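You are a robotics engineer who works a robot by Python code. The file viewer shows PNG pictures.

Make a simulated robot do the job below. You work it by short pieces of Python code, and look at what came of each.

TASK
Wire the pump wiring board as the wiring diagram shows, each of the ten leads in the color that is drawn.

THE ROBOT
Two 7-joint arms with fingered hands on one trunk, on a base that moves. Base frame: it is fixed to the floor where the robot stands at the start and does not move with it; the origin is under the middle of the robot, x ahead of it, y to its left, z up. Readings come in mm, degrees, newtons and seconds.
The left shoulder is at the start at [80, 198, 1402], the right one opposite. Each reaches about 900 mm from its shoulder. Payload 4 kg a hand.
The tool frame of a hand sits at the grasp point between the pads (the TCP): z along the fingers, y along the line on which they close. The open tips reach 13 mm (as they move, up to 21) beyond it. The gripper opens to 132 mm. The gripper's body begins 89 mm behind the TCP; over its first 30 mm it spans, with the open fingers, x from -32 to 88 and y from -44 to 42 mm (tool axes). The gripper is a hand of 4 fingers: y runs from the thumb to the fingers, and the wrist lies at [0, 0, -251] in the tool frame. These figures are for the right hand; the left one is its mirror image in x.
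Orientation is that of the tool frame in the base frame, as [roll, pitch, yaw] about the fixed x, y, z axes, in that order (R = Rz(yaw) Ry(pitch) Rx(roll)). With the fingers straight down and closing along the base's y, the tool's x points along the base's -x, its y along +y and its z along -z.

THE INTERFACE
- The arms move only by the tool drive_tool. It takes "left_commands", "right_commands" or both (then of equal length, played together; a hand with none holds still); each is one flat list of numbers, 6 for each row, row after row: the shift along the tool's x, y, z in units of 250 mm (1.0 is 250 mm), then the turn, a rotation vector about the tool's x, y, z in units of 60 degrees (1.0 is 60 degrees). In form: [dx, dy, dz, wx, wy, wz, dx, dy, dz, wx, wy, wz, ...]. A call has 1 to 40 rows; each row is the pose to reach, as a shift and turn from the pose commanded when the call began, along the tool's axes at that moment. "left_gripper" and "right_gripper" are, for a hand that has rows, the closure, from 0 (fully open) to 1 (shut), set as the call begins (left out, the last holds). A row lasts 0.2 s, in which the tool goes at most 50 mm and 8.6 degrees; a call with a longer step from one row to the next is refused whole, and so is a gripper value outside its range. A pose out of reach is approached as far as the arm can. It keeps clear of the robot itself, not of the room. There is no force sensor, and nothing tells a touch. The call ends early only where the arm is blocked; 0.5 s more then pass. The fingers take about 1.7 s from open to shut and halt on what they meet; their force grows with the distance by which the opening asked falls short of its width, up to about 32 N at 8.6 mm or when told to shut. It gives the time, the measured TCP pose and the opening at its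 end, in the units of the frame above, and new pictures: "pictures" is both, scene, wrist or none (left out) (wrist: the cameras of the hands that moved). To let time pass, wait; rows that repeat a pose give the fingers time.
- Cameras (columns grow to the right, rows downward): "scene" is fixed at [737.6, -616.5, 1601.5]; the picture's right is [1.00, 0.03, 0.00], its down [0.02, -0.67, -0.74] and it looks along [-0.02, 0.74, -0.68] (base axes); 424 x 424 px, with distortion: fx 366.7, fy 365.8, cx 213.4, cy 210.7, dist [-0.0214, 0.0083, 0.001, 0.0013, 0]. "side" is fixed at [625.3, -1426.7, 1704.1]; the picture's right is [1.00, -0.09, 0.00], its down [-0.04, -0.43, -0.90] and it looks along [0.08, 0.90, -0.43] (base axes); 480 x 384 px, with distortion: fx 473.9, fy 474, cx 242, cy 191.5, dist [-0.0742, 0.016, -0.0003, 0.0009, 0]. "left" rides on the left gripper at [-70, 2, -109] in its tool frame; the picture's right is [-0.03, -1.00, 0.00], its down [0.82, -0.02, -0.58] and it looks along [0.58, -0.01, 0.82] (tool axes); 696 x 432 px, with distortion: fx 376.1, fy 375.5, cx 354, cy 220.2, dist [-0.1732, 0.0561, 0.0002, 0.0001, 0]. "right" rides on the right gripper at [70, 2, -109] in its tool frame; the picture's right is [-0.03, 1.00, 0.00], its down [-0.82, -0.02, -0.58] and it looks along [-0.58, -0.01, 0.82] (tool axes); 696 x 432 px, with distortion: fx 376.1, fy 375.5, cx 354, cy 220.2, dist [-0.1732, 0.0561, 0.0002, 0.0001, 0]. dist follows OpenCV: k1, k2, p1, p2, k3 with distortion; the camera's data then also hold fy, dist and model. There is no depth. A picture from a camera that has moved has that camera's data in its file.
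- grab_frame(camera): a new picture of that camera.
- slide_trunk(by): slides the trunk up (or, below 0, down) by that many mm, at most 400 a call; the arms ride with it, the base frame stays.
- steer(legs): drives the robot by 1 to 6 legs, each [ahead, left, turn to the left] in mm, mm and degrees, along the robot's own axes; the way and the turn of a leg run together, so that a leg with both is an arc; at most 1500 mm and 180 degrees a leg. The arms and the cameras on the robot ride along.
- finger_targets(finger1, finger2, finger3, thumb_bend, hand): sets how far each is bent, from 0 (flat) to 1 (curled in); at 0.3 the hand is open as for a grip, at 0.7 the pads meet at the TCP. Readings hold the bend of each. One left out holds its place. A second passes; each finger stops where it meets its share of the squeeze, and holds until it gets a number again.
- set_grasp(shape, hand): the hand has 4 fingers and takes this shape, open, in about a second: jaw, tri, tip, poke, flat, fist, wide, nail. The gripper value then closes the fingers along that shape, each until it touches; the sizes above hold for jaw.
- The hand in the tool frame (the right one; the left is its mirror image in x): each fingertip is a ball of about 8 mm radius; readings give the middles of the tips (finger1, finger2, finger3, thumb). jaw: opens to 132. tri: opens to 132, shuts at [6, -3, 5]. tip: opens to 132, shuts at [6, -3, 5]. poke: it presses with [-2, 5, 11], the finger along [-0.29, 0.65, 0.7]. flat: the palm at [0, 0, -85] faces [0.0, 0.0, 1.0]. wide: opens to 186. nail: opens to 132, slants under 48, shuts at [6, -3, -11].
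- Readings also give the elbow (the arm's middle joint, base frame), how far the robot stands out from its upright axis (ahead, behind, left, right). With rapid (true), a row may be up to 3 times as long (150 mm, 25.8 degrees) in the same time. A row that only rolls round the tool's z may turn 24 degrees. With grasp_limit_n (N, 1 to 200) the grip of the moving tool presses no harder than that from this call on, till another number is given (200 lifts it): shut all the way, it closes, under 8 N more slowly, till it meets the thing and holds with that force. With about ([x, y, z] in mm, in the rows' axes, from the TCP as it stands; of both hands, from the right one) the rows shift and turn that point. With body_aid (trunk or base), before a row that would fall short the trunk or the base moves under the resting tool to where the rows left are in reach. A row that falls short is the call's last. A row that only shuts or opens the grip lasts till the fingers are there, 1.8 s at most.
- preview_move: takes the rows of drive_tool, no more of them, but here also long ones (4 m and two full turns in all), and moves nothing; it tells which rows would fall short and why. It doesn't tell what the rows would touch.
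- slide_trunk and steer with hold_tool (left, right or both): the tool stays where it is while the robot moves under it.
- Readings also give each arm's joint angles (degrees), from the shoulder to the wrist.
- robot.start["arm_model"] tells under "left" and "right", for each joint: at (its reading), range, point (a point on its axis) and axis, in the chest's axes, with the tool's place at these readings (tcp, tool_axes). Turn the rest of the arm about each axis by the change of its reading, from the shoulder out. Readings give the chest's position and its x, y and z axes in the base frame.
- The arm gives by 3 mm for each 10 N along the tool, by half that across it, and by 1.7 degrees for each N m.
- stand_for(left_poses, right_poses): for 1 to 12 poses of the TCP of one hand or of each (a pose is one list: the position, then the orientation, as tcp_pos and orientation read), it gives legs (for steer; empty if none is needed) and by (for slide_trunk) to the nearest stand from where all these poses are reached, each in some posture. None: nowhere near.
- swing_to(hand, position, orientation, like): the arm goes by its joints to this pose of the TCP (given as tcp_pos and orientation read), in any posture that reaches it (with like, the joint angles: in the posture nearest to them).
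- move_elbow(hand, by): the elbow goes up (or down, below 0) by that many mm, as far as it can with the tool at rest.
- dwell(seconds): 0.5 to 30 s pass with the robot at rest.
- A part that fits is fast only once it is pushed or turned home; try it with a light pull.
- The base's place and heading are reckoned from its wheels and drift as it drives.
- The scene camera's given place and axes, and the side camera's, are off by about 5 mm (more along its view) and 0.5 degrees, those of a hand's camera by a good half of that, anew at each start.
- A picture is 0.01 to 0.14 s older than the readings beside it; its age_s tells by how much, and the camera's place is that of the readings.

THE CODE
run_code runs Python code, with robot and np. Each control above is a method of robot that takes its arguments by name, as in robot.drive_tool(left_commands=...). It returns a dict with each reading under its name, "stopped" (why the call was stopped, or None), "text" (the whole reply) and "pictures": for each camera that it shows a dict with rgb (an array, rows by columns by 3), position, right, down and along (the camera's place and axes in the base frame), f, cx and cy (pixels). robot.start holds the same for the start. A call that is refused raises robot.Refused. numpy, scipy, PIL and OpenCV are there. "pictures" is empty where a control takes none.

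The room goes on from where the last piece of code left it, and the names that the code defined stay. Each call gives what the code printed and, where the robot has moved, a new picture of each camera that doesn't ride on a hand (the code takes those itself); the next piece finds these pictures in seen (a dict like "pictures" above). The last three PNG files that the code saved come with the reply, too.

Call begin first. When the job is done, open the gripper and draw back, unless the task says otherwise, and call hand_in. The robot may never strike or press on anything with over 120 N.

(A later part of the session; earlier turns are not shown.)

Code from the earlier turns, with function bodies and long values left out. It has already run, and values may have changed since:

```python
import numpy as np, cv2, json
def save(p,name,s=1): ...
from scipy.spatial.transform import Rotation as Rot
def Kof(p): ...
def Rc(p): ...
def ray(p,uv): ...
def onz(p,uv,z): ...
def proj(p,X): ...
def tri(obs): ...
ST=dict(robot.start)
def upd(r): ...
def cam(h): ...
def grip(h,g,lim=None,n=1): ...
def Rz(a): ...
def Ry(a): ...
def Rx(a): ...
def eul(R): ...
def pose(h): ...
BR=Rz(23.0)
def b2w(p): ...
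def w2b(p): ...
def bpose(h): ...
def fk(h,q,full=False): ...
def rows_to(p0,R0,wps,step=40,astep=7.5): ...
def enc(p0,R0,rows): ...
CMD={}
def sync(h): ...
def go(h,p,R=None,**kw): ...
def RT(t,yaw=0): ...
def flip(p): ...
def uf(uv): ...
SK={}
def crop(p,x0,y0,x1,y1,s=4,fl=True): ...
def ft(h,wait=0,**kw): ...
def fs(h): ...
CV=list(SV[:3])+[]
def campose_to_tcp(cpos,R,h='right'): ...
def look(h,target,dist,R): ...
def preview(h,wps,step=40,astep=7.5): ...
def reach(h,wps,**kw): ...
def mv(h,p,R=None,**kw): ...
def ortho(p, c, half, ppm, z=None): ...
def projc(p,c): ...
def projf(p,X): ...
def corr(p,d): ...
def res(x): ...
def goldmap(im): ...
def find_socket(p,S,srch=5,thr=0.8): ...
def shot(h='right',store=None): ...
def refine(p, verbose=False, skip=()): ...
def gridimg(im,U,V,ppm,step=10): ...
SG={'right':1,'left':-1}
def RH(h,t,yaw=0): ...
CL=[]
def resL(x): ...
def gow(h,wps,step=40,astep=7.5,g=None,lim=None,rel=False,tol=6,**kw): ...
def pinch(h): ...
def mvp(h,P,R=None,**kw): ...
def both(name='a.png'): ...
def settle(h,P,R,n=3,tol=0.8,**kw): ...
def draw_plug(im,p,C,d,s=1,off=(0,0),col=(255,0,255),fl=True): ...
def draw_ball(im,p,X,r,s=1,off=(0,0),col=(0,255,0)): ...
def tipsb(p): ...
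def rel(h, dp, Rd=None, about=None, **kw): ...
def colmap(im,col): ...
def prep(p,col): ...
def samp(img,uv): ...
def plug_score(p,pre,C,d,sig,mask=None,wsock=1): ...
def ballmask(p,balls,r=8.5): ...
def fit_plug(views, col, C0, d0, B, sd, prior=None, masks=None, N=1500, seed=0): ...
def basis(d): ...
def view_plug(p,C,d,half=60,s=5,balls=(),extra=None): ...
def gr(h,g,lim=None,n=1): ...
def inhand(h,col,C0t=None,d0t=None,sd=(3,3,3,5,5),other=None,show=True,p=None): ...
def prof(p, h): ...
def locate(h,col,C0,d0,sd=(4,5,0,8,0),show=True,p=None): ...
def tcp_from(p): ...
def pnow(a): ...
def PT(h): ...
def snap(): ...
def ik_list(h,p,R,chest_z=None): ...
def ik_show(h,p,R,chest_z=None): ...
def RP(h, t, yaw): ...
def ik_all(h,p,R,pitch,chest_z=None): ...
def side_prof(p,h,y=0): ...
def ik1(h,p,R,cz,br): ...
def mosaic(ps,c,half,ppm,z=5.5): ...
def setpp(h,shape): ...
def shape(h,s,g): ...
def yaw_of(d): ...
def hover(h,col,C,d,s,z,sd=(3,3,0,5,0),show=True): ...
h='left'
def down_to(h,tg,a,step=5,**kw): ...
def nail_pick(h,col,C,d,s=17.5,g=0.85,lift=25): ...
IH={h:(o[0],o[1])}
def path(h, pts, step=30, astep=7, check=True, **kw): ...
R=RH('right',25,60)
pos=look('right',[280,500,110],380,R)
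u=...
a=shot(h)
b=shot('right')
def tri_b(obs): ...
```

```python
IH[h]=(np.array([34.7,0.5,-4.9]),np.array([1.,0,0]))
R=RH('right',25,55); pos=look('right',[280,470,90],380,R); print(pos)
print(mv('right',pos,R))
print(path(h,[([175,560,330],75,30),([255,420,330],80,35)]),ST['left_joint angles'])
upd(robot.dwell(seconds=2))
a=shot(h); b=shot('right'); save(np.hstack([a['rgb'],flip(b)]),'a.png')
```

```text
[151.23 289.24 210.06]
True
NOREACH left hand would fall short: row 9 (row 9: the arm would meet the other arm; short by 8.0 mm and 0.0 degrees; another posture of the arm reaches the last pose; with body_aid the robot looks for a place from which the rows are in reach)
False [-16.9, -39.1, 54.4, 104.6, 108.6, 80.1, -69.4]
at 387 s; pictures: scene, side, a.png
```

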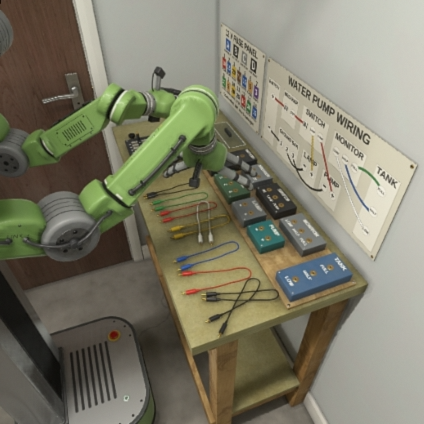

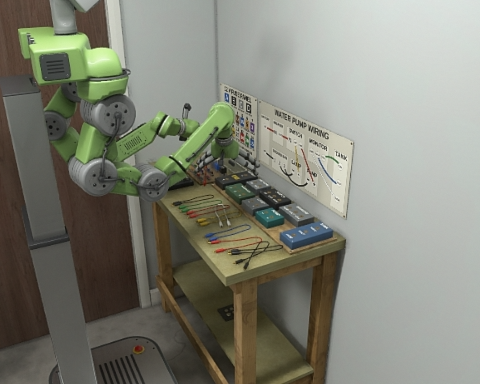

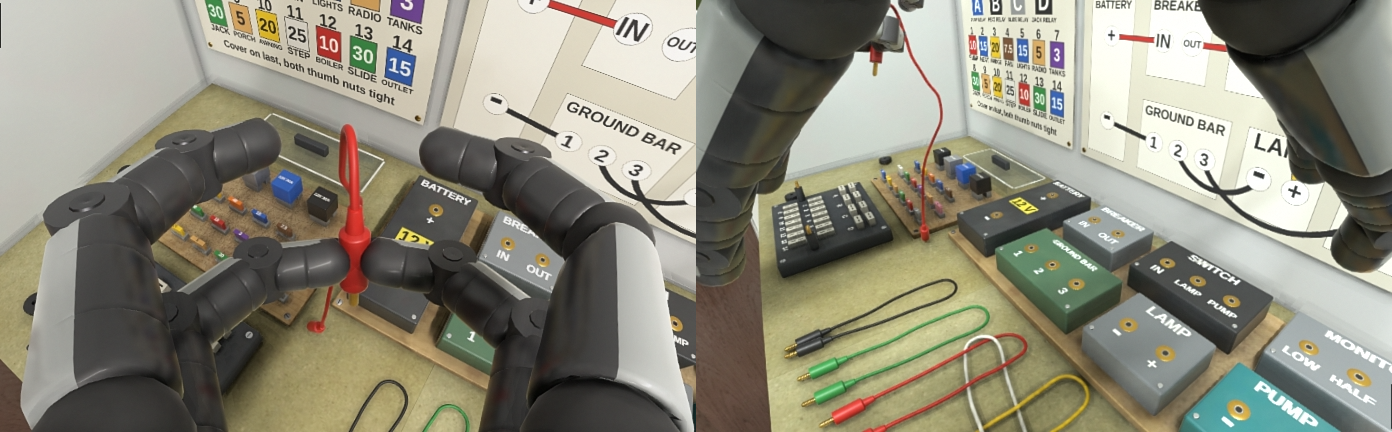

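```python
print(mv('right',[230,170,160],RH('right',30,75)),ST['right_joint angles'])
print(path(h,[([175,560,330],75,30),([255,420,330],80,35)]),ST['left_joint angles'])
upd(robot.dwell(seconds=2))
a=shot(h); b=shot('right'); save(np.hstack([a['rgb'],flip(b)]),'a.png')
```

```text
True [9.7, 2.8, 60.9, 45.3, 163.5, 130.8, -34.2]
True [-35.2, -7.5, 54.0, 74.3, 80.3, 94.9, -62.8]
at 393 s; pictures: scene, side, a.png
```

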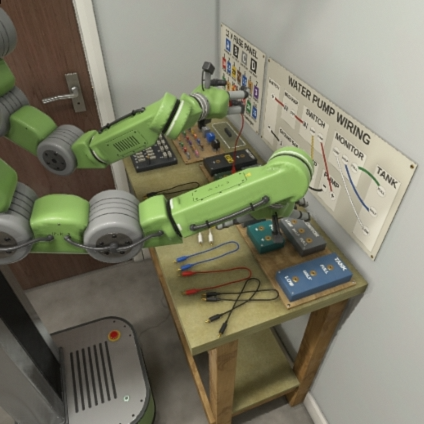

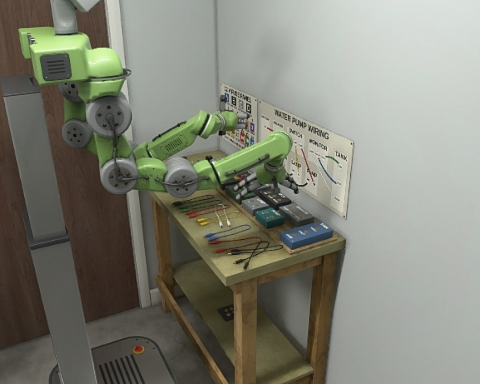

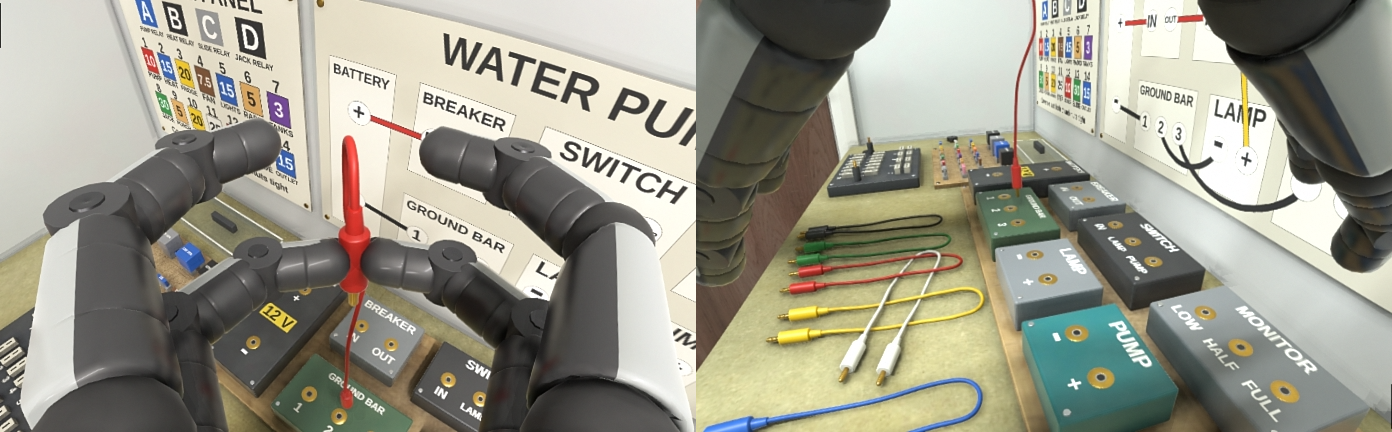

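```python
X,e=tri_b([(a,(346,400)),(b,uf((1016-696,177)))]); print(X,e,pinch(h))
P=pinch(h); dl=np.array([291,422,0])-np.r_[X[:2],0]; drop=X[2]-24-40; print(dl,drop)
P1=P+dl-[0,0,drop-3]
print(path(h,[(P1,80,35)],step=15)); upd(robot.dwell(seconds=1))
P2=P1+[0,18,-14]; P3=P1+[-5,55,-55]
print(path(h,[(P2,80,35),(P3,80,35)],step=8))
a=shot(h); b=shot('right'); save(np.hstack([a['rgb'],flip(b)]),'a.png')
```

```text
[283.5  442.78  77.75] [1.35 1.35] [257.44 420.79 328.73]
[  7.5  -20.78   0.  ] 13.745482943157413
True
True
at 399 s; pictures: scene, side, a.png
```

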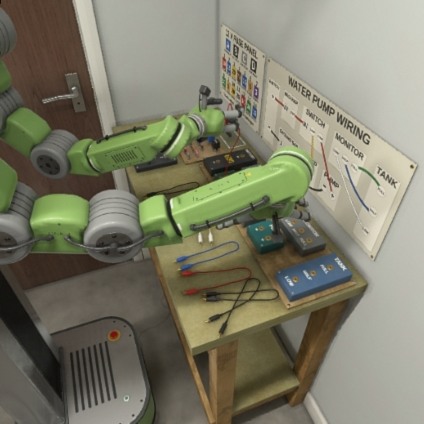

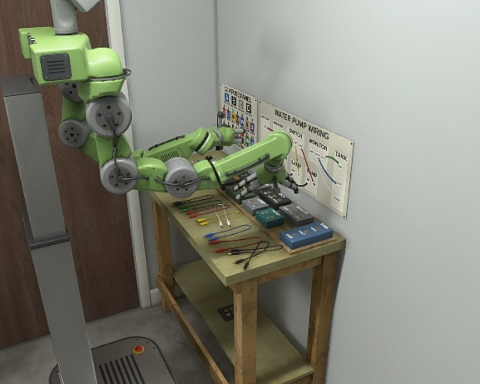

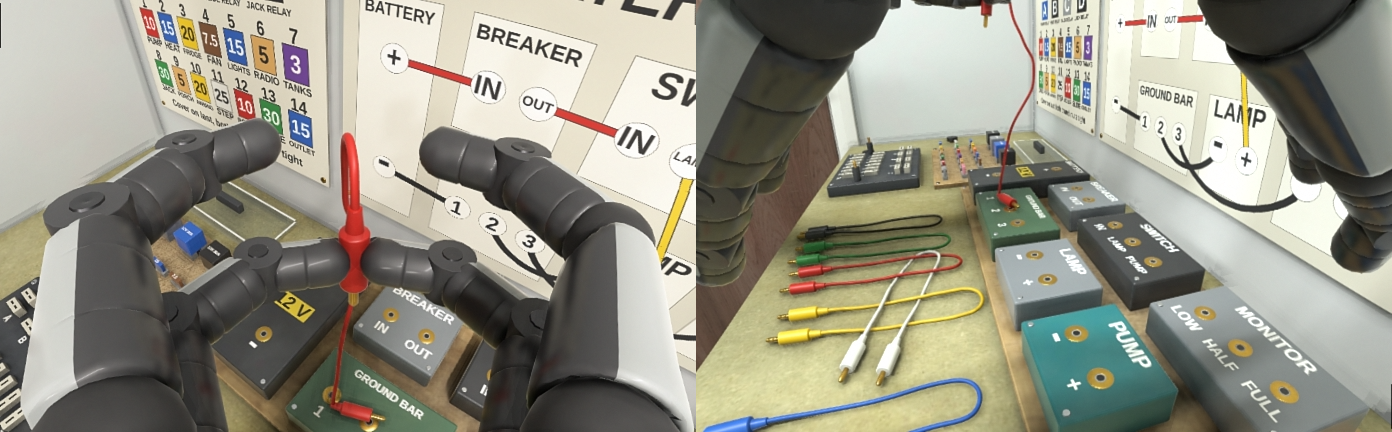

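```python
print(path(h,[([290,510,190],85,25),([335,555,130],87,15),([366,569,92],87,8)],step=15),ST['left_joint angles'])
a=shot(h); b=shot('right'); save(np.hstack([a['rgb'],flip(b)]),'a.png')
```

```text
True [2.2, 12.1, -3.8, 74.8, 54.4, 8.9, 31.5]
at 404 s; pictures: scene, side, a.png
```

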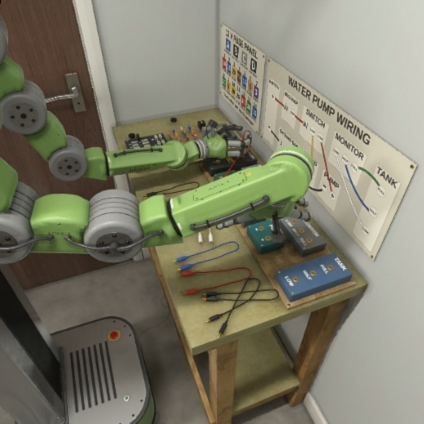

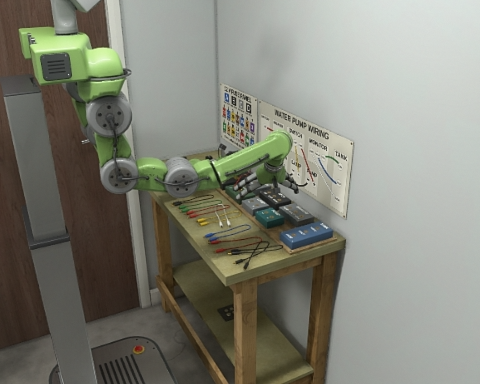

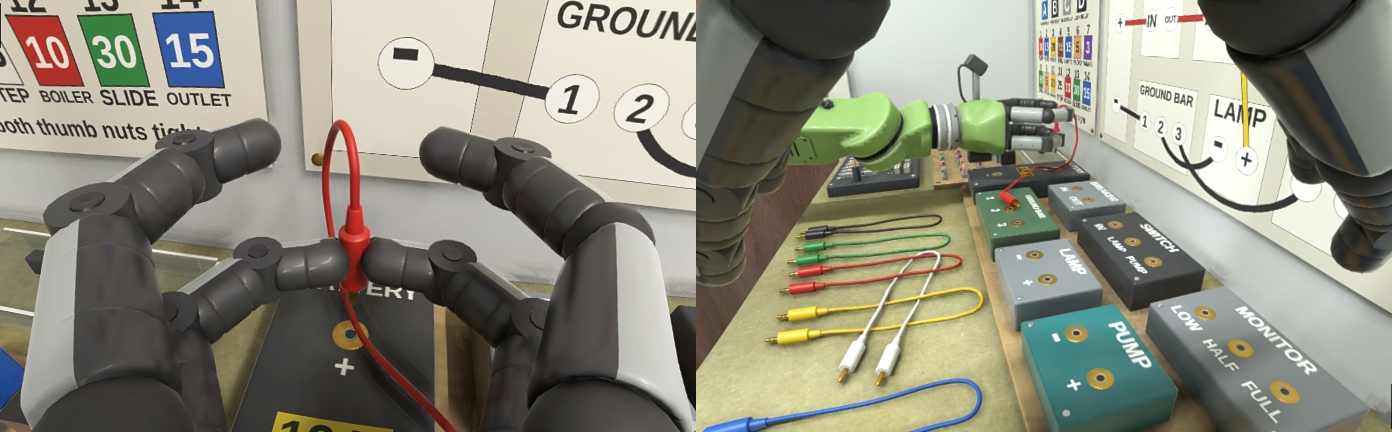

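```python
print(w2b(ST['left_elbow']))
upd(robot.move_elbow(hand=h,by=100)); print(w2b(ST['left_elbow']),ST['left_joint angles'],pinch(h))
print(path(h,[([355,569,135],87,5),([355,605,135],87,-8),([370,605,100],87,-8),([370,578,88],87,-8)],step=15),ST['left_joint angles'],w2b(ST['left_elbow']))
a=shot(h); b=shot('right'); save(np.hstack([a['rgb'],flip(b)]),'a.png')
```

```text
[-172.39  528.03  196.2 ]
[-162.56  527.88  219.1 ] [2.2, 13.7, -4.8, 69.8, 33.9, 12.4, 50.4] [367.29 568.48  94.06]
True [12.8, 20.6, -13.4, 69.9, 121.9, -25.5, -21.8] [-152.71  552.38  222.6 ]
at 409 s; pictures: scene, side, a.png
```

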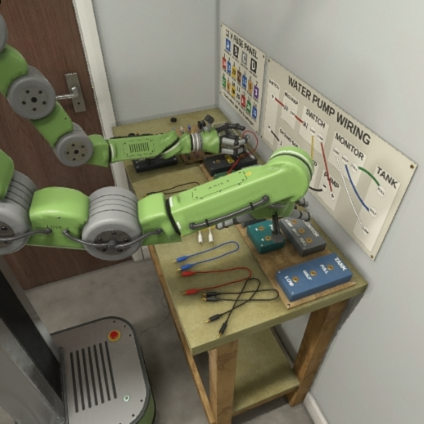

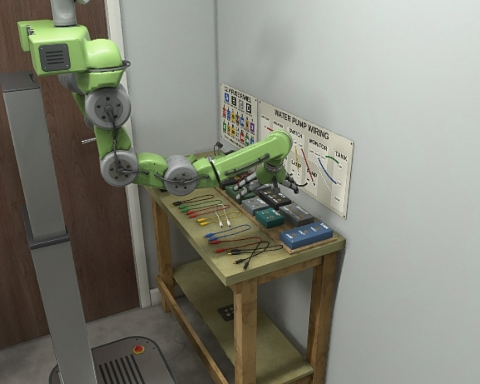

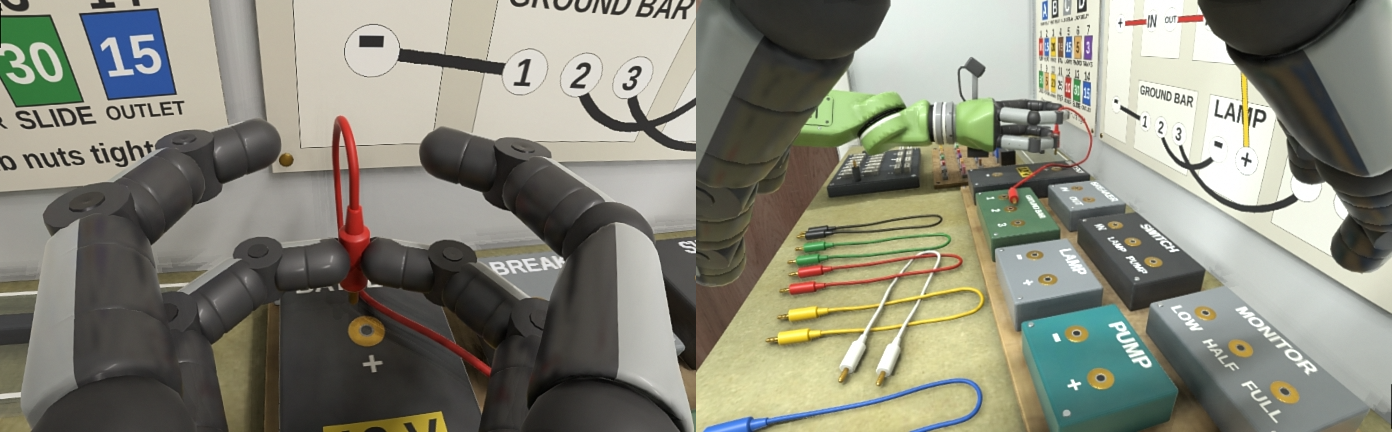

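```python
def toolframe_from_cam(a):
    # tool pose consistent with this picture's camera reading
    h=a['h']; r=a['raw']; Rn=RCN[h]; R=Rc(r)@Rn.T
    return w2b(r['position']-R@np.array([70.*SG[h],2,-109])),BR.T@R
RCN={hh:Rot.from_matrix([p['tR'].T@Rc(p) for p in L]).mean().as_matrix() for hh,L in(('right',CV),('left',CL))}
def held(h,col,a,sd=(1.5,1,0,2,0),upd_=True):
    pp,RR=toolframe_from_cam(a); Ct,dt=IH[h]; tb=pp+a['tips']@RR.T
    B=np.vstack([RR.T,RR[:,1],np.cross(RR[:,1],RR@dt)])
    C,d,s=fit_plug([a],col,pp+RR@Ct,RR@dt,B,sd,masks=[ballmask(a,tb,8.2)],N=600)
    Ct2,dt2=RR.T@(C-pp),RR.T@d
    if upd_: IH[h]=(Ct2,dt2)
    return C,d,s,Ct2,dt2
def find_socket_m(p,S,occl=None,srch=5):
    # ring fit that ignores a strip where the plug is in front
    ppm=6; im,U,V=ortho(p,S,10+srch,ppm); gold=goldmap(im); W=np.ones_like(gold)
    for col in ('red','blue'):
        if col==occl_col[0]: W*=cv2.erode(1-colmap(im,col),np.ones((5,5)))
    if occl is not None:
        uv=projf(p,b2w(np.stack([U,V,np.full_like(U,S[2])],-1))); W*=1-samp(occl,uv)[...,0]
    n=int(20*ppm)|1; yy,xx=np.mgrid[:n,:n]; r=np.hypot(xx-n//2,yy-n//2)/ppm
    T=(np.clip((8-r)/.6+.5,0,1)*np.clip((r-3.2)/.6+.5,0,1)).astype(np.float32); D=(r<10).astype(np.float32)
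    cc=lambda A,K: cv2.matchTemplate(A.astype(np.float32),K.astype(np.float32),cv2.TM_CCORR)
    m=-(cc(W*gold*gold,D)-2*cc(W*gold,T)+cc(W,T*T))/cc(W,D); _,sc_,_,(x,y)=cv2.minMaxLoc(m)
    if not(0<x<m.shape[1]-1 and 0<y<m.shape[0]-1): return None,9
    dx=(m[y,x-1]-m[y,x+1])/(2*(m[y,x-1]-2*m[y,x]+m[y,x+1])); dy=(m[y-1,x]-m[y+1,x])/(2*(m[y-1,x]-2*m[y,x]+m[y+1,x]))
    return np.array([U[0,0]-(y+dy+n//2)/ppm,V[0,0]-(x+dx+n//2)/ppm,S[2]]),-sc_
occl_col=['red']
def plugmask(p,C,d):
    im=np.zeros(p['rgb'].shape[:2],np.uint8); e1=np.cross(d,[1,0.2,0.1]);e1/=np.linalg.norm(e1);e2=np.cross(d,e1);an=np.linspace(0,2*np.pi,24)
    for parts in ([(0.4,6.1),(-24,6.1)],[(0,2.6),(10.6,2.6),(12.6,1)]):
        uv=projf(p,b2w(np.vstack([C+d*sx+r*(np.outer(np.cos(an),e1)+np.outer(np.sin(an),e2)) for sx,r in parts])))
        cv2.fillConvexPoly(im,cv2.convexHull(np.round(uv).astype(np.int32)),1)
    return im.astype(np.float32)[...,None]
def draw_ring(im,p,S,r,s,off,col=(0,255,255)):
    an=np.linspace(0,2*np.pi,40); uv=projf(p,b2w(S+r*np.c_[np.cos(an),np.sin(an),0*an])); uv=(uv-off+.5)*s-.5
    cv2.polylines(im,[(uv*16).astype(np.int32)],True,col,1,cv2.LINE_AA,4)
def aim(h,col,k,fit=True,verbose=True):
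    a=shot(h); occl_col[0]=col
    if fit: C,d,s,Ct,dt=held(h,col,a)
    else:
        pp,RR=toolframe_from_cam(a); Ct,dt=IH[h]; C,d,s=pp+RR@Ct,RR@dt,0
    S,err=find_socket_m(a,SK[k],plugmask(a,C,d)); tip=C+12*d
    if S is None: S=SK[k].copy()
    if verbose: print('inhand',Ct,dt,'sc %.0f'%s,'| d',d,'| sock off',(S-SK[k])[:2],'err %.3f'%err,'| tip-sock',tip-S)
    x0,y0,s_=305,225,5
    im=crop(a,x0,y0,x0+100,y0+125,s_,False); draw_plug(im,a,C,d,s_,(x0,y0),fl=False); draw_ring(im,a,S,8,s_,(x0,y0))
    return dict(a=a,C=C,d=d,tip=tip,S=S,im=im,err=err,raw=crop(a,x0,y0,x0+100,y0+125,s_,False))
r1=aim(h,'red','B+')
rel(h,r1['S']+[0,0,8]-r1['tip'],step=8)
r2=aim(h,'red','B+')
rel(h,r2['S']+[0,0,3]-r2['tip'],step=8)
r3=aim(h,'red','B+')
save(np.hstack([r1['im'],r2['im'],r3['im']]),'a.png')
b=shot('right'); save(crop(b,230,80,430,200,5),'b.png')
```

```text
inhand [34.86  0.07 -4.9 ] [ 1.   -0.02  0.  ] sc 39 | d [-0.05 -0.01 -1.  ] | sock off [-1.02  0.3 ] err 0.049 | tip-sock [ 0.11  6.22 19.  ]
inhand [34.87  0.07 -4.9 ] [ 1.   -0.01  0.  ] sc 40 | d [-0.05 -0.   -1.  ] | sock off [-1.1  1. ] err 0.046 | tip-sock [-0.21  0.17  8.1 ]
inhand [34.88  0.13 -4.9 ] [ 1.   -0.01  0.  ] sc 41 | d [-0.05 -0.01 -1.  ] | sock off [-1.    0.43] err 0.054 | tip-sock [0.42 0.36 3.36]
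at 410 s; pictures: scene, side, a.png, b.png
```

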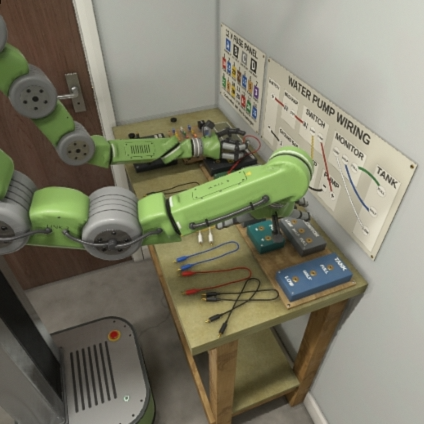

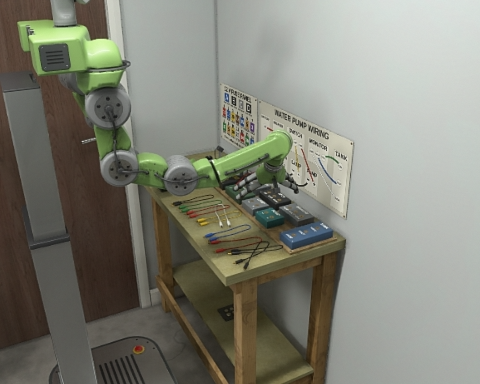

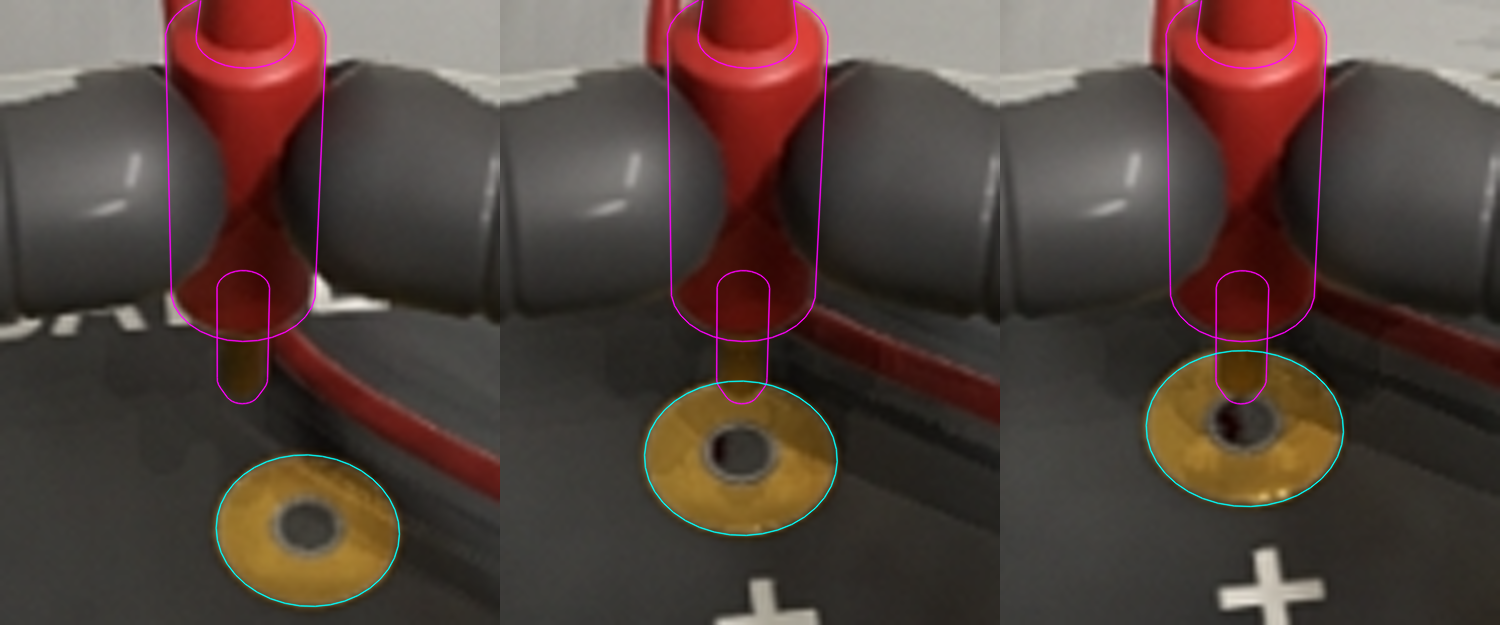

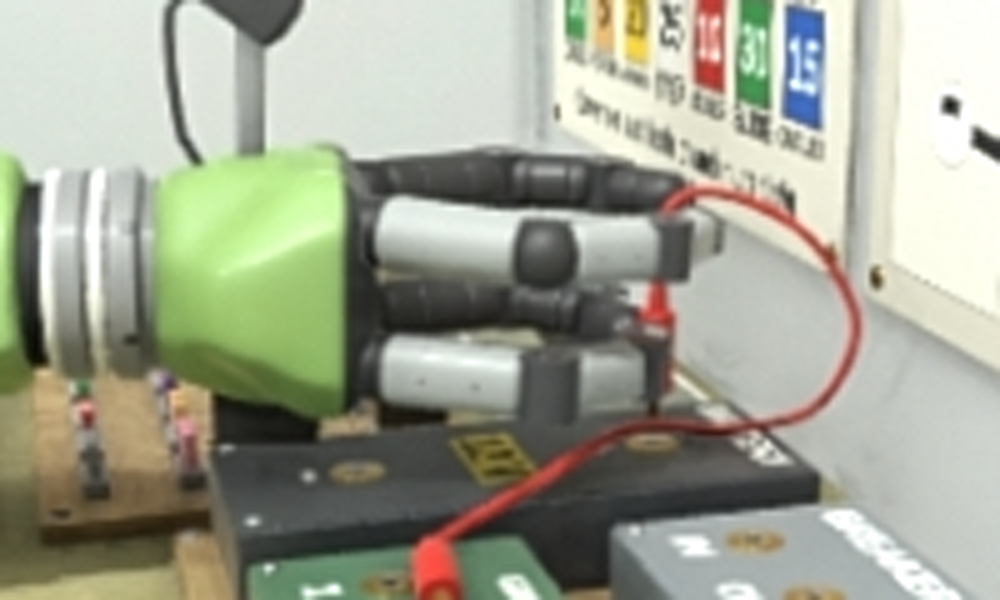

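```python
def lag(h):
    p,R=pose(h); return BR.T@(p+R@PT(h)-CMD[h][0]-CMD[h][1]@PT(h)), np.degrees(Rot.from_matrix(BR.T@R@CMD[h][1].T@BR).as_rotvec())
print('lag',lag(h))
rs=[]
rel(h,[-0.4,-0.35,0],step=3)
for i in range(3):
    rel(h,[0,0,-3],step=1.5); print('lag',lag(h)); rs.append(aim(h,'red','B+'))
save(np.vstack([np.hstack([r['im'] for r in rs]),np.hstack([r['raw'] for r in rs])[250:]]),'a.png')
```

```text
lag (array([0.03, 0.89, 1.28]), array([-0.04, -0.1 ,  0.  ]))
lag (array([-0.04,  1.05,  0.36]), array([-0.06, -0.19,  0.3 ]))
inhand [34.85  0.1  -4.9 ] [ 1.   -0.01  0.  ] sc 42 | d [-0.05 -0.   -1.  ] | sock off [-1.55  0.59] err 0.058 | tip-sock [-0.56 -0.07 -0.01]
lag (array([-1.01,  0.41, -0.22]), array([-0.05, -0.09,  0.1 ]))
inhand [34.3  -0.17 -4.9 ] [ 1.   -0.02  0.  ] sc 40 | d [-0.05 -0.01 -1.  ] | sock off [-1.81  0.89] err 0.036 | tip-sock [-0.05 -0.37 -2.85]
lag (array([ 0.21, -0.2 ,  1.54]), array([ 0.07, -0.31,  0.3 ]))
inhand [34.12 -0.2  -4.9 ] [ 1.   -0.02  0.  ] sc 40 | d [-0.05 -0.01 -1.  ] | sock off [-2.3  1.1] err 0.033 | tip-sock [ 0.46 -0.35 -4.17]
at 412 s; pictures: scene, side, a.png
```

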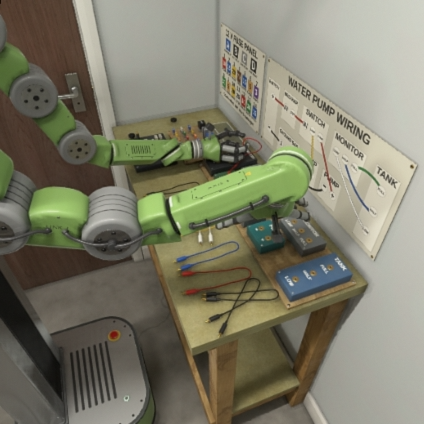

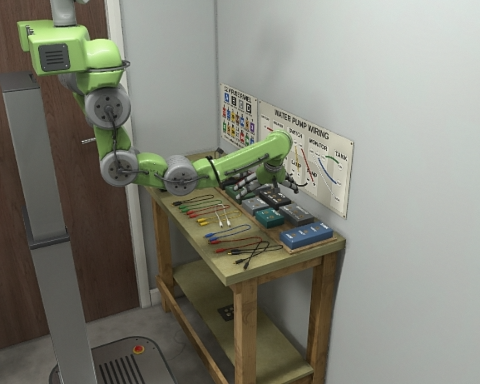

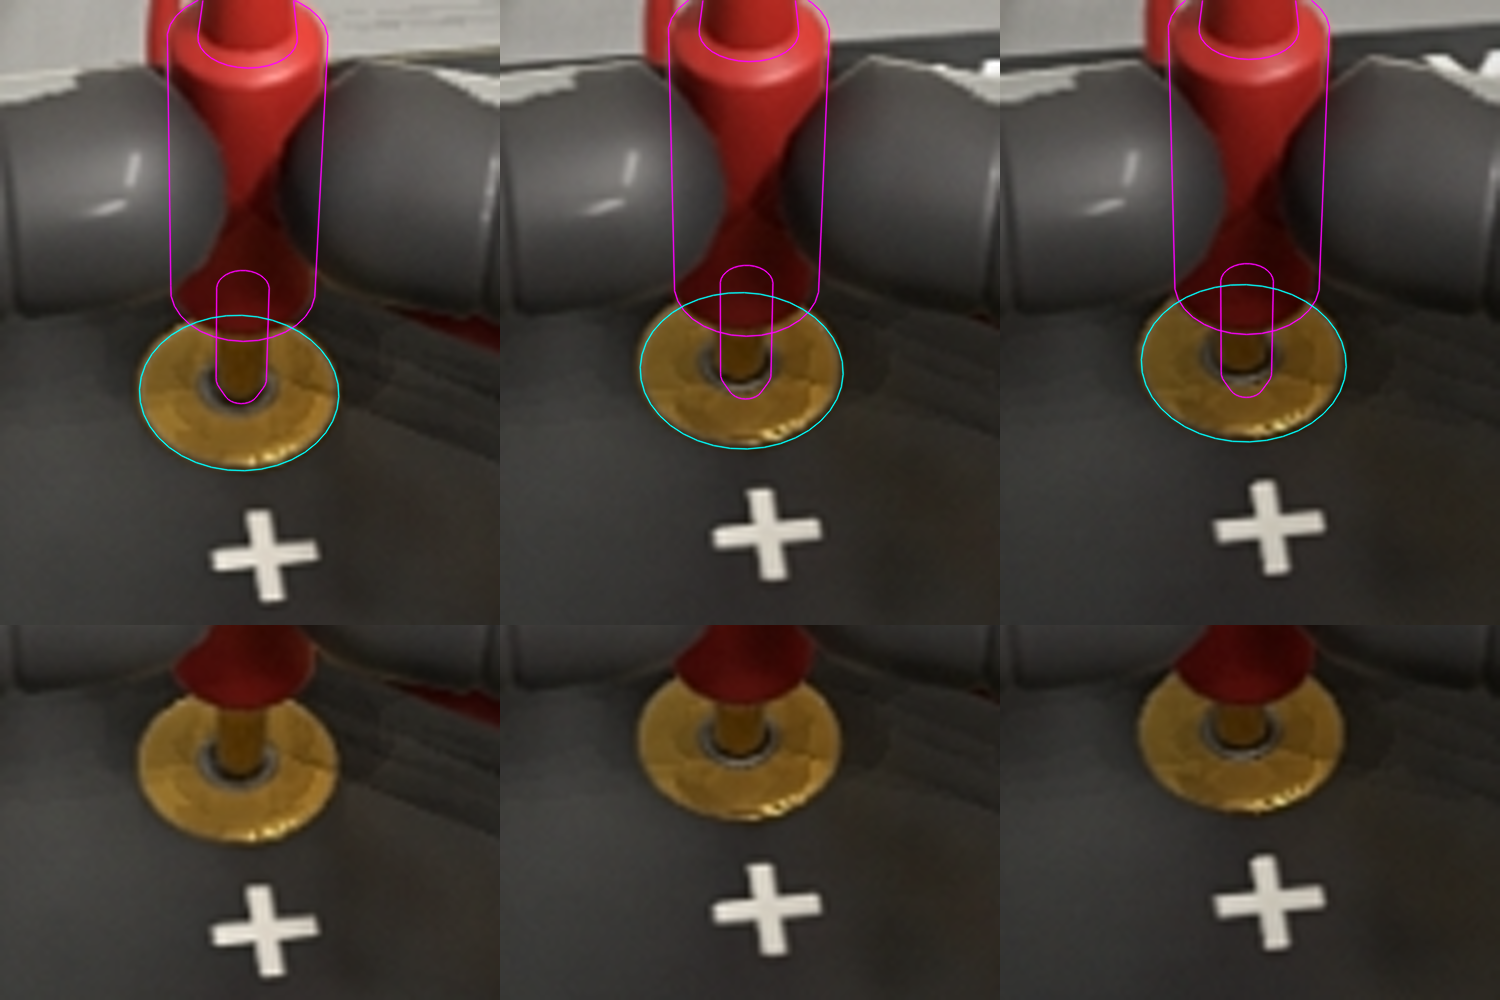

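```python
rs=[]
for i in range(3):
    rel(h,[0,0,-2],step=1,tol=9); print('lag',lag(h)); rs.append(aim(h,'red','B+'))
b=shot('right')
save(np.vstack([np.hstack([r['raw'] for r in rs])[:520],cv2.resize(crop(b,260,110,410,190,5),None,fx=2,fy=2)[100:700]]),'a.png')
```

```text
lag (array([-0.31, -0.75,  2.28]), array([ 0.04, -0.11,  0.2 ]))
inhand [33.77  0.4  -4.9 ] [1.   0.01 0.  ] sc 37 | d [-0.05  0.01 -1.  ] | sock off [-1.89  1.2 ] err 0.049 | tip-sock [-0.99  0.44 -4.08]
lag (array([ 1.66, -0.01,  3.46]), array([ 0.15, -0.23,  0.2 ]))
inhand [33.75  0.39 -4.9 ] [1.   0.01 0.  ] sc 38 | d [-0.05  0.02 -1.  ] | sock off [-1.53  1.33] err 0.039 | tip-sock [ 0.04  0.3  -5.47]
lag (array([ 0.52, -0.66,  3.66]), array([-0.05, -0.19,  0.1 ]))
inhand [33.37  0.38 -4.9 ] [1.   0.01 0.  ] sc 37 | d [-0.05  0.02 -1.  ] | sock off [-2.78  1.36] err 0.031 | tip-sock [-0.27  0.21 -5.95]
at 415 s; pictures: scene, side, a.png
```

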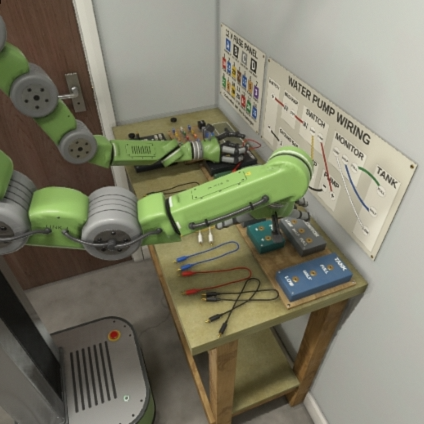

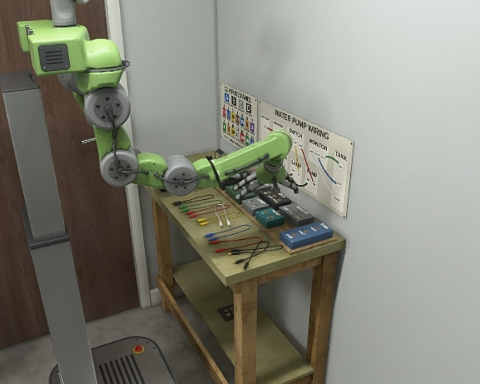

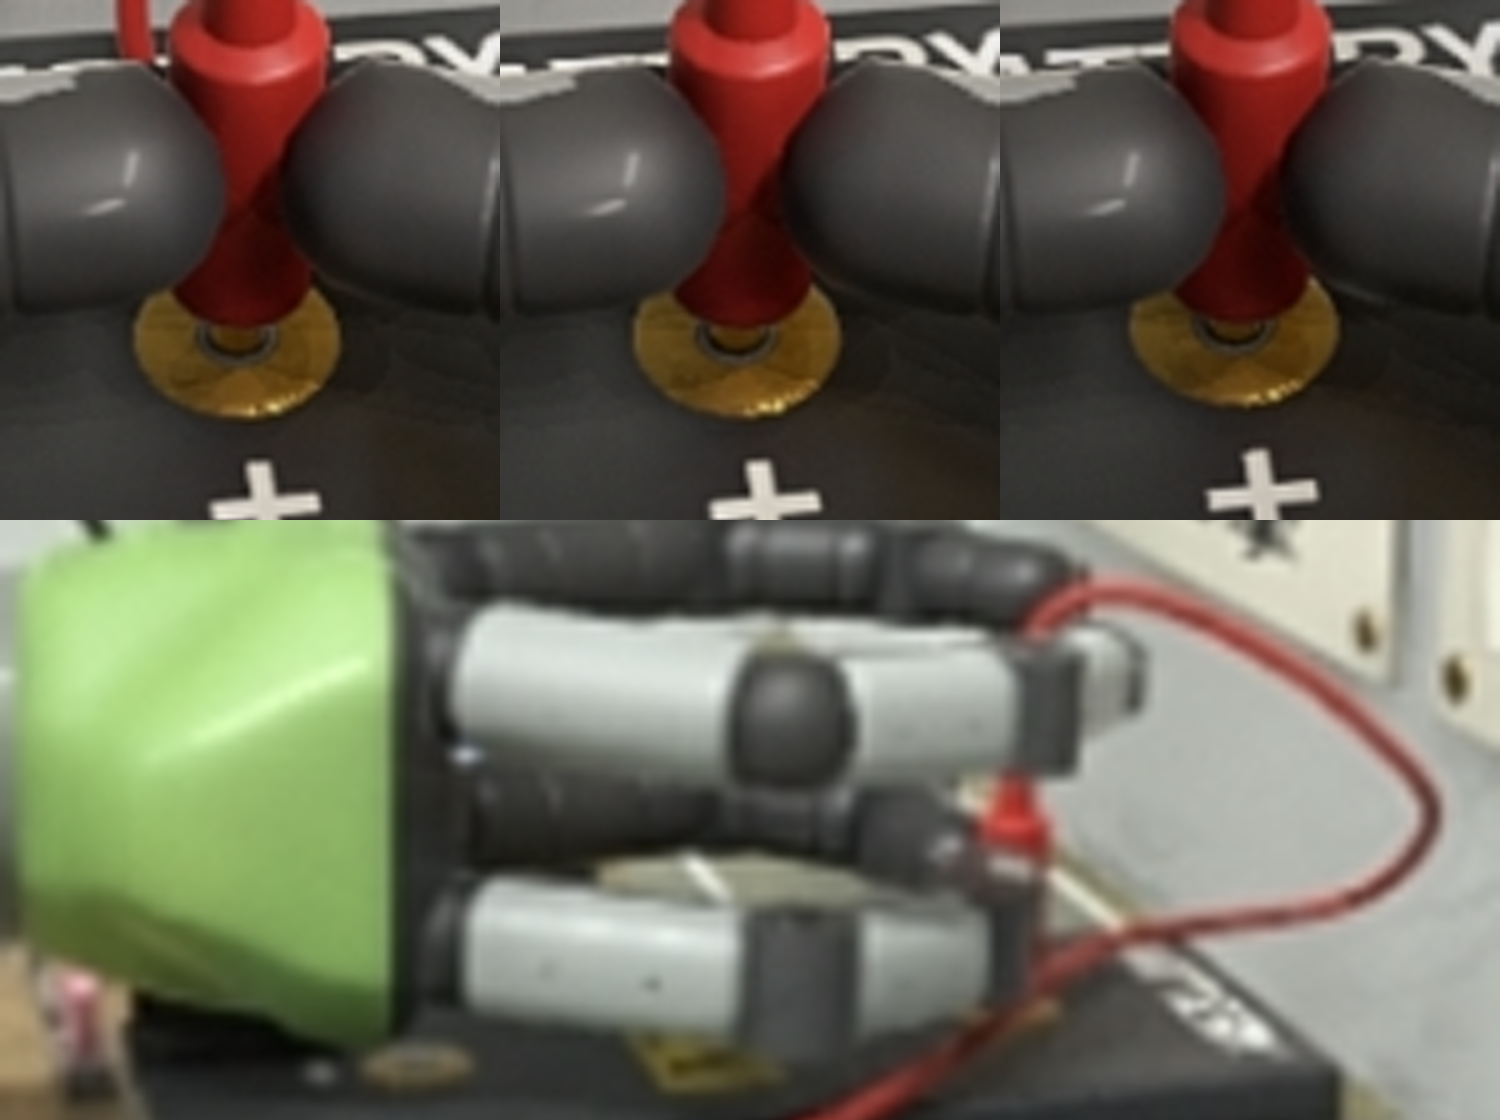

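```python
def pitch_by(h,deg,about,dp=(0,0,0),**kw):
    R=BR.T@CMD[h][1]; ax=np.cross(R[:,2],[0,0,1]); ax/=np.linalg.norm(ax)
    return rel(h,dp,Rot.from_rotvec(ax*np.radians(deg)).as_matrix(),about=about,**kw)
Ct,dt=IH[h]
pitch_by(h,1.0,Ct+6*dt,tol=9); print('lag',lag(h))
rs=[]
for i in range(3):
    rel(h,[0,0,-2],step=1,tol=10); print('lag',lag(h)); rs.append(aim(h,'red','B+'))
fs(h)
save(np.hstack([r['raw'] for r in rs])[:520],'a.png')
```

```text
lag (array([ 0.89, -0.28,  3.12]), array([-0.05, -0.3 ,  0.1 ]))
lag (array([-0.46,  0.67,  4.32]), array([-0.02, -0.3 , -0.1 ]))
inhand [33.37  0.85 -4.9 ] [1.   0.03 0.  ] sc 36 | d [-0.03  0.04 -1.  ] | sock off [-1.44 -0.54] err 0.024 | tip-sock [ 0.54  1.09 -8.33]
lag (array([-0.58, -0.09,  4.24]), array([-0.01, -0.2 ,  0.1 ]))
inhand [31.07  0.51 -4.9 ] [1.   0.03 0.  ] sc 38 | d [-0.03  0.03 -1.  ] | sock off [-2.14 -0.33] err 0.064 | tip-sock [ 0.9   0.6  -8.77]
lag (array([-0.01, -0.06,  4.42]), array([ 0.08, -0.32, -0.  ]))
inhand [29.8   0.57 -4.9 ] [ 1.    0.03 -0.  ] sc 39 | d [-0.02  0.04 -1.  ] | sock off [-4.18 -0.59] err 0.114 | tip-sock [ 1.84  0.64 -9.6 ]
[0.57, 0.74, 0.73, 0.42] [[-18.2, 31.3, 2.8], [18.6, 9.1, -11.9], [18.4, -9.7, -10.0], [-17.9, -26.5, -1.5]] 43.3
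at 417 s; pictures: scene, side, a.png
```

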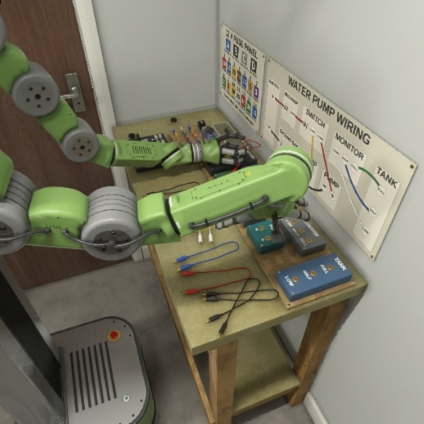

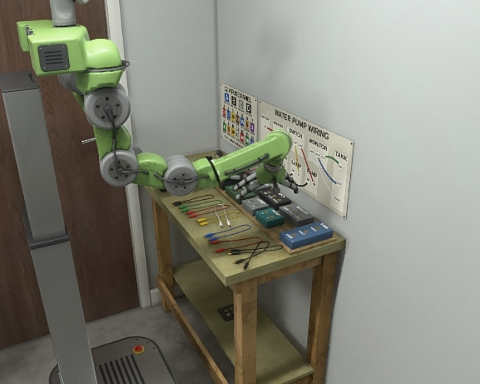

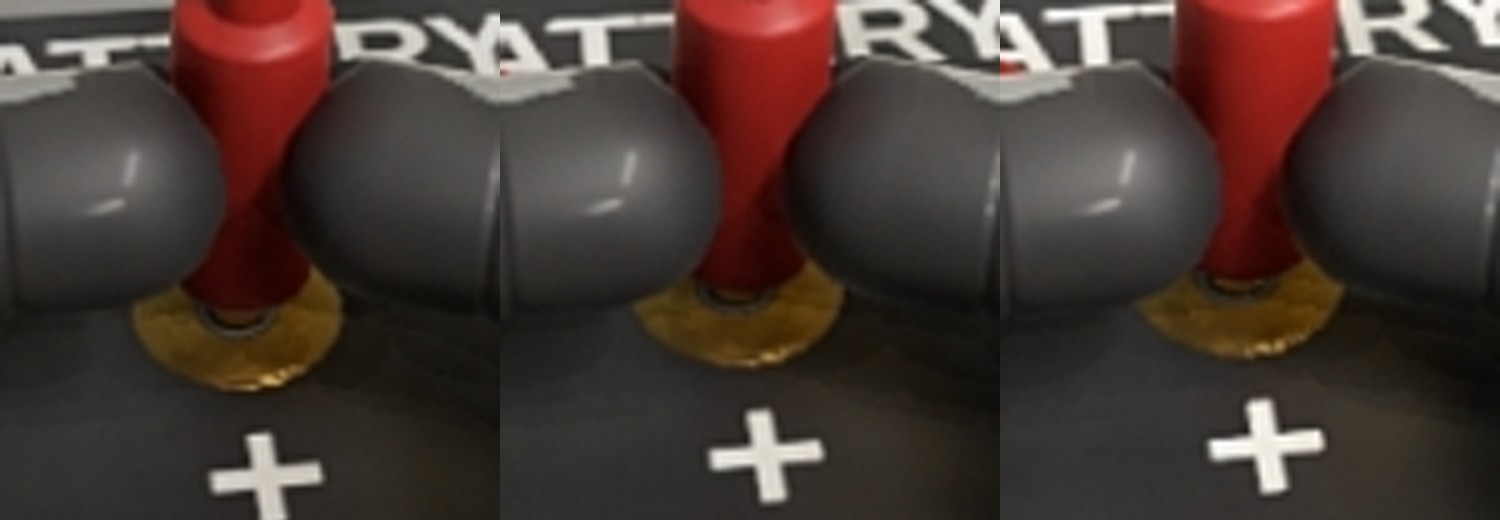

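```python
rel(h,[0,0,4],step=1,tol=10); print('lag',lag(h))
gr(h,0.84,lim=200); upd(robot.dwell(seconds=1)); fs(h)
rel(h,[0,0,8],step=3)
a=shot(h); b=shot('right')
save(np.hstack([crop(a,290,200,420,350,5,False),crop(b,330,110,400,185,10)]),'a.png')
```

```text
lag (array([-0.35,  0.1 ,  0.48]), array([-0.01,  0.  ,  0.1 ]))
[0.7, 0.69, 0.69, 0.53] [[-18.3, 18.0, -11.2], [17.7, 19.1, -10.6], [17.9, -19.2, -10.9], [-17.6, -19.1, -11.2]] 21.4
at 421 s; pictures: scene, side, a.png
```

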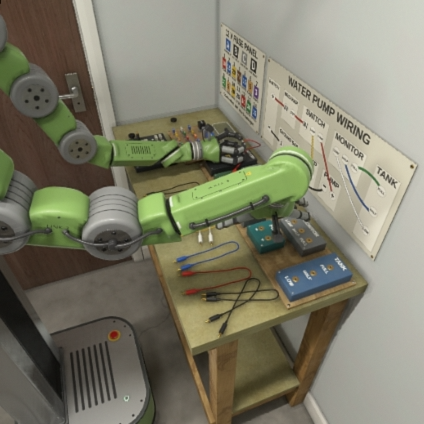

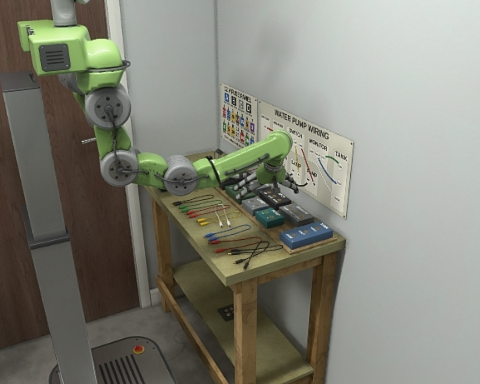

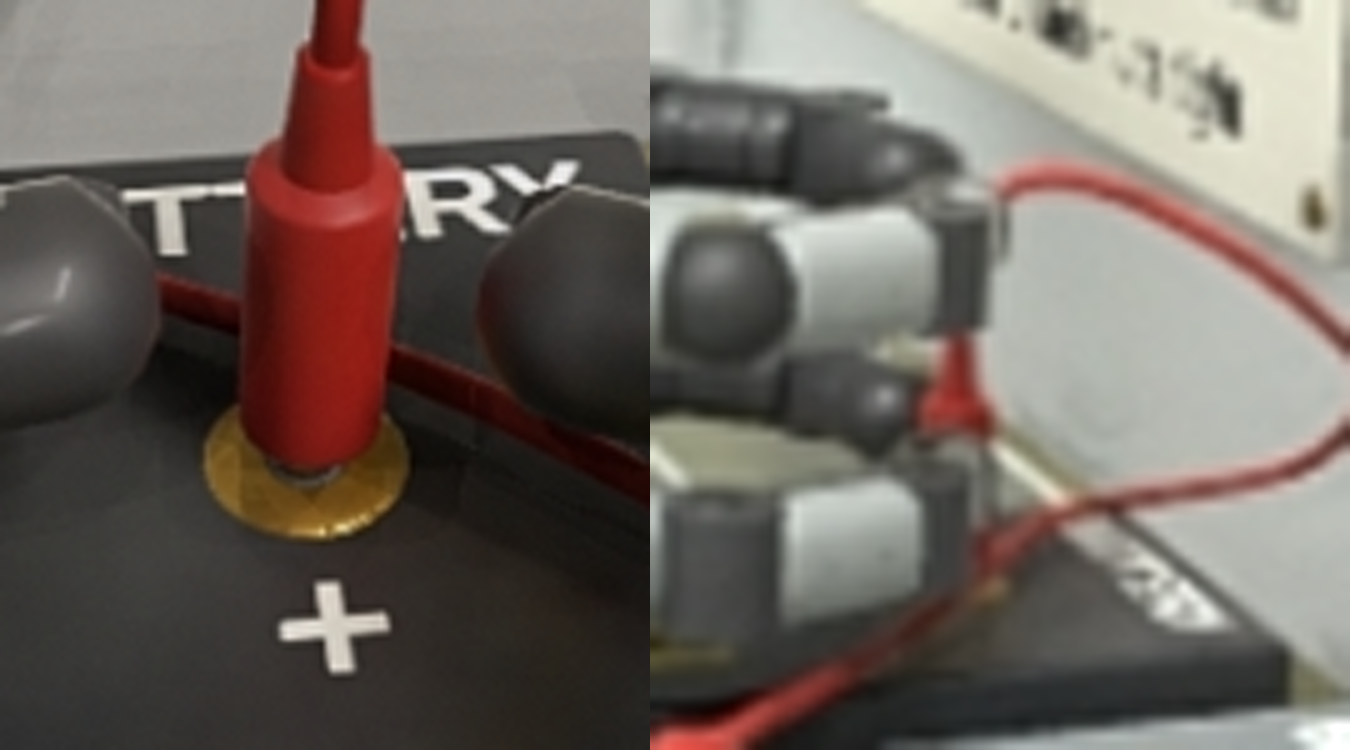

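```python
def seat(h,col,k,a=None,H0=2.,show=True,verbose=True,tilt=2.):
    a=a or shot(h); occl_col[0]=col; pp,RR=toolframe_from_cam(a); tb=pp+a['tips']@RR.T
    S=SK[k].copy(); C=S+[0,0,H0]; d=np.array([0,0,-1.]); mk=ballmask(a,tb,8.2)
    for it in range(2):
        def prior(Cs,ds,S=S):
            X=Cs+ds*((S[2]-3-Cs[:,2])/ds[:,2])[:,None]; return ((X[:,:2]-S[:2])**2).sum(1)/(2*(1.5 if it==0 else 0.2)**2)
        C,d,s=fit_plug([a],col,S+[0,0,H0],[0,0,-1.],np.vstack([np.eye(3),[1,0,0],[0,1,0]]),[1,1,2.5,tilt,tilt],prior=prior,masks=[mk],N=800)
        S2,err=find_socket_m(a,SK[k],np.maximum(plugmask(a,C,d),mk))
        if it==0 and S2 is not None: S=S2
    if verbose: print(k,'gap %.1f'%(C[2]-S[2]),'d',d,'sock off',(S-SK[k])[:2],'err %.3f sc %.0f'%(err,s),'in tool',RR.T@(C-pp))
    uv=projf(a,b2w(S+[0,0,10])); x0=int(np.clip(uv[0]-45,0,606));y0=int(np.clip(uv[1]-60,0,312))
    im=crop(a,x0,y0,x0+90,y0+120,5,False); raw=im.copy(); draw_plug(im,a,C,d,5,(x0,y0),fl=False); draw_ring(im,a,S,8,5,(x0,y0))
    if show: save(np.hstack([raw,im]),'seat.png')
    return dict(a=a,C=C,d=d,S=S,gap=C[2]-S[2],Ct=RR.T@(C-pp),R=RR,im=im,raw=raw)
q=seat(h,'red','B+',H0=4)
```

```text
B+ gap 3.2 d [-0.05  0.03 -1.  ] sock off [-2.76  1.68] err 0.023 sc 41 in tool [36.29  0.62 -5.39]
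at 421 s; pictures: seat.png
```

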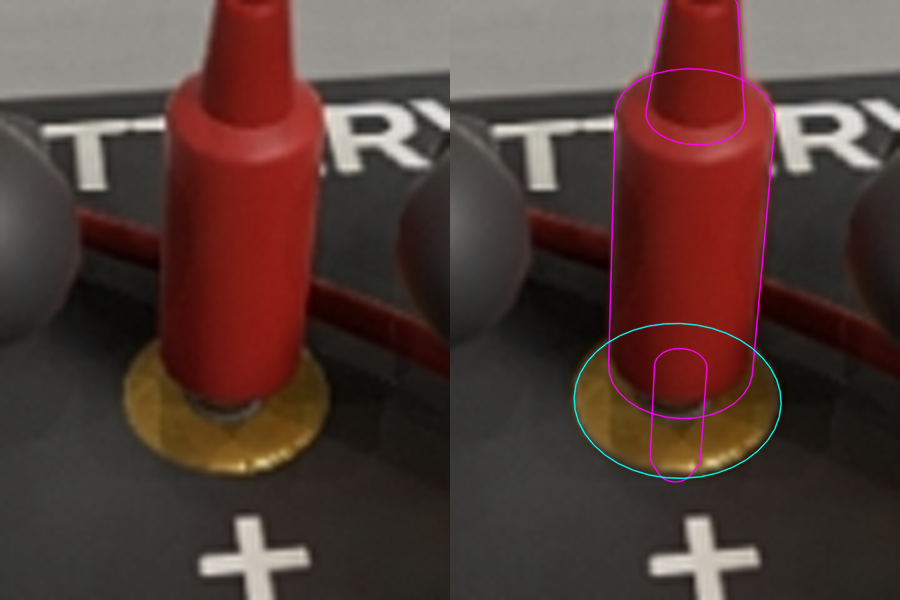

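```python
dv=q['R']@(q['Ct']-np.array([35.5,0,-4.9])); print(dv)
rel(h,dv,step=2)
gr(h,1.0,lim=200); upd(robot.dwell(seconds=1)); fs(h); print('lag',lag(h))
qs=[seat(h,'red','B+',H0=3.5,show=False)]
for i in range(3):
    rel(h,[0,0,-3],step=1.5,tol=12); print('lag',lag(h)); qs.append(seat(h,'red','B+',H0=2.5,show=False))
save(np.hstack([r['raw'][:,50:400] for r in qs]),'a.png')
```

```text
[-0.42  0.68 -0.78]
[0.77, 0.73, 0.73, 0.87] [[-18.2, 4.0, -11.9], [17.5, 9.8, -10.5], [18.5, -11.3, -10.7], [-17.8, -6.5, -12.1]] 0.0
lag (array([-0.01,  0.37, -0.68]), array([-0.16, -0.18, -0.2 ]))
B+ gap 4.1 d [-0.05 -0.01 -1.  ] sock off [-1.55 -0.37] err 0.047 sc 37 in tool [34.75 -0.19 -4.35]
lag (array([-0.65, -0.98,  2.3 ]), array([-0.05, -0.3 ,  0.  ]))
B+ gap 4.3 d [-0.06 -0.   -1.  ] sock off [-0.46 -0.32] err 0.057 sc 37 in tool [35.18 -0.18 -4.2 ]
lag (array([-1.16, -0.54,  6.06]), array([-0.1 , -0.49,  0.  ]))
B+ gap 4.8 d [-0.06  0.01 -1.  ] sock off [-0.51 -0.31] err 0.053 sc 36 in tool [34.59  0.13 -4.8 ]
lag (array([ 1.82, -0.18,  7.96]), array([-0.01, -0.5 ,  0.2 ]))
B+ gap 3.8 d [-0.06  0.01 -1.  ] sock off [-3.74  0.14] err 0.035 sc 36 in tool [33.04  0.33 -7.15]
at 426 s; pictures: scene, side, a.png
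```

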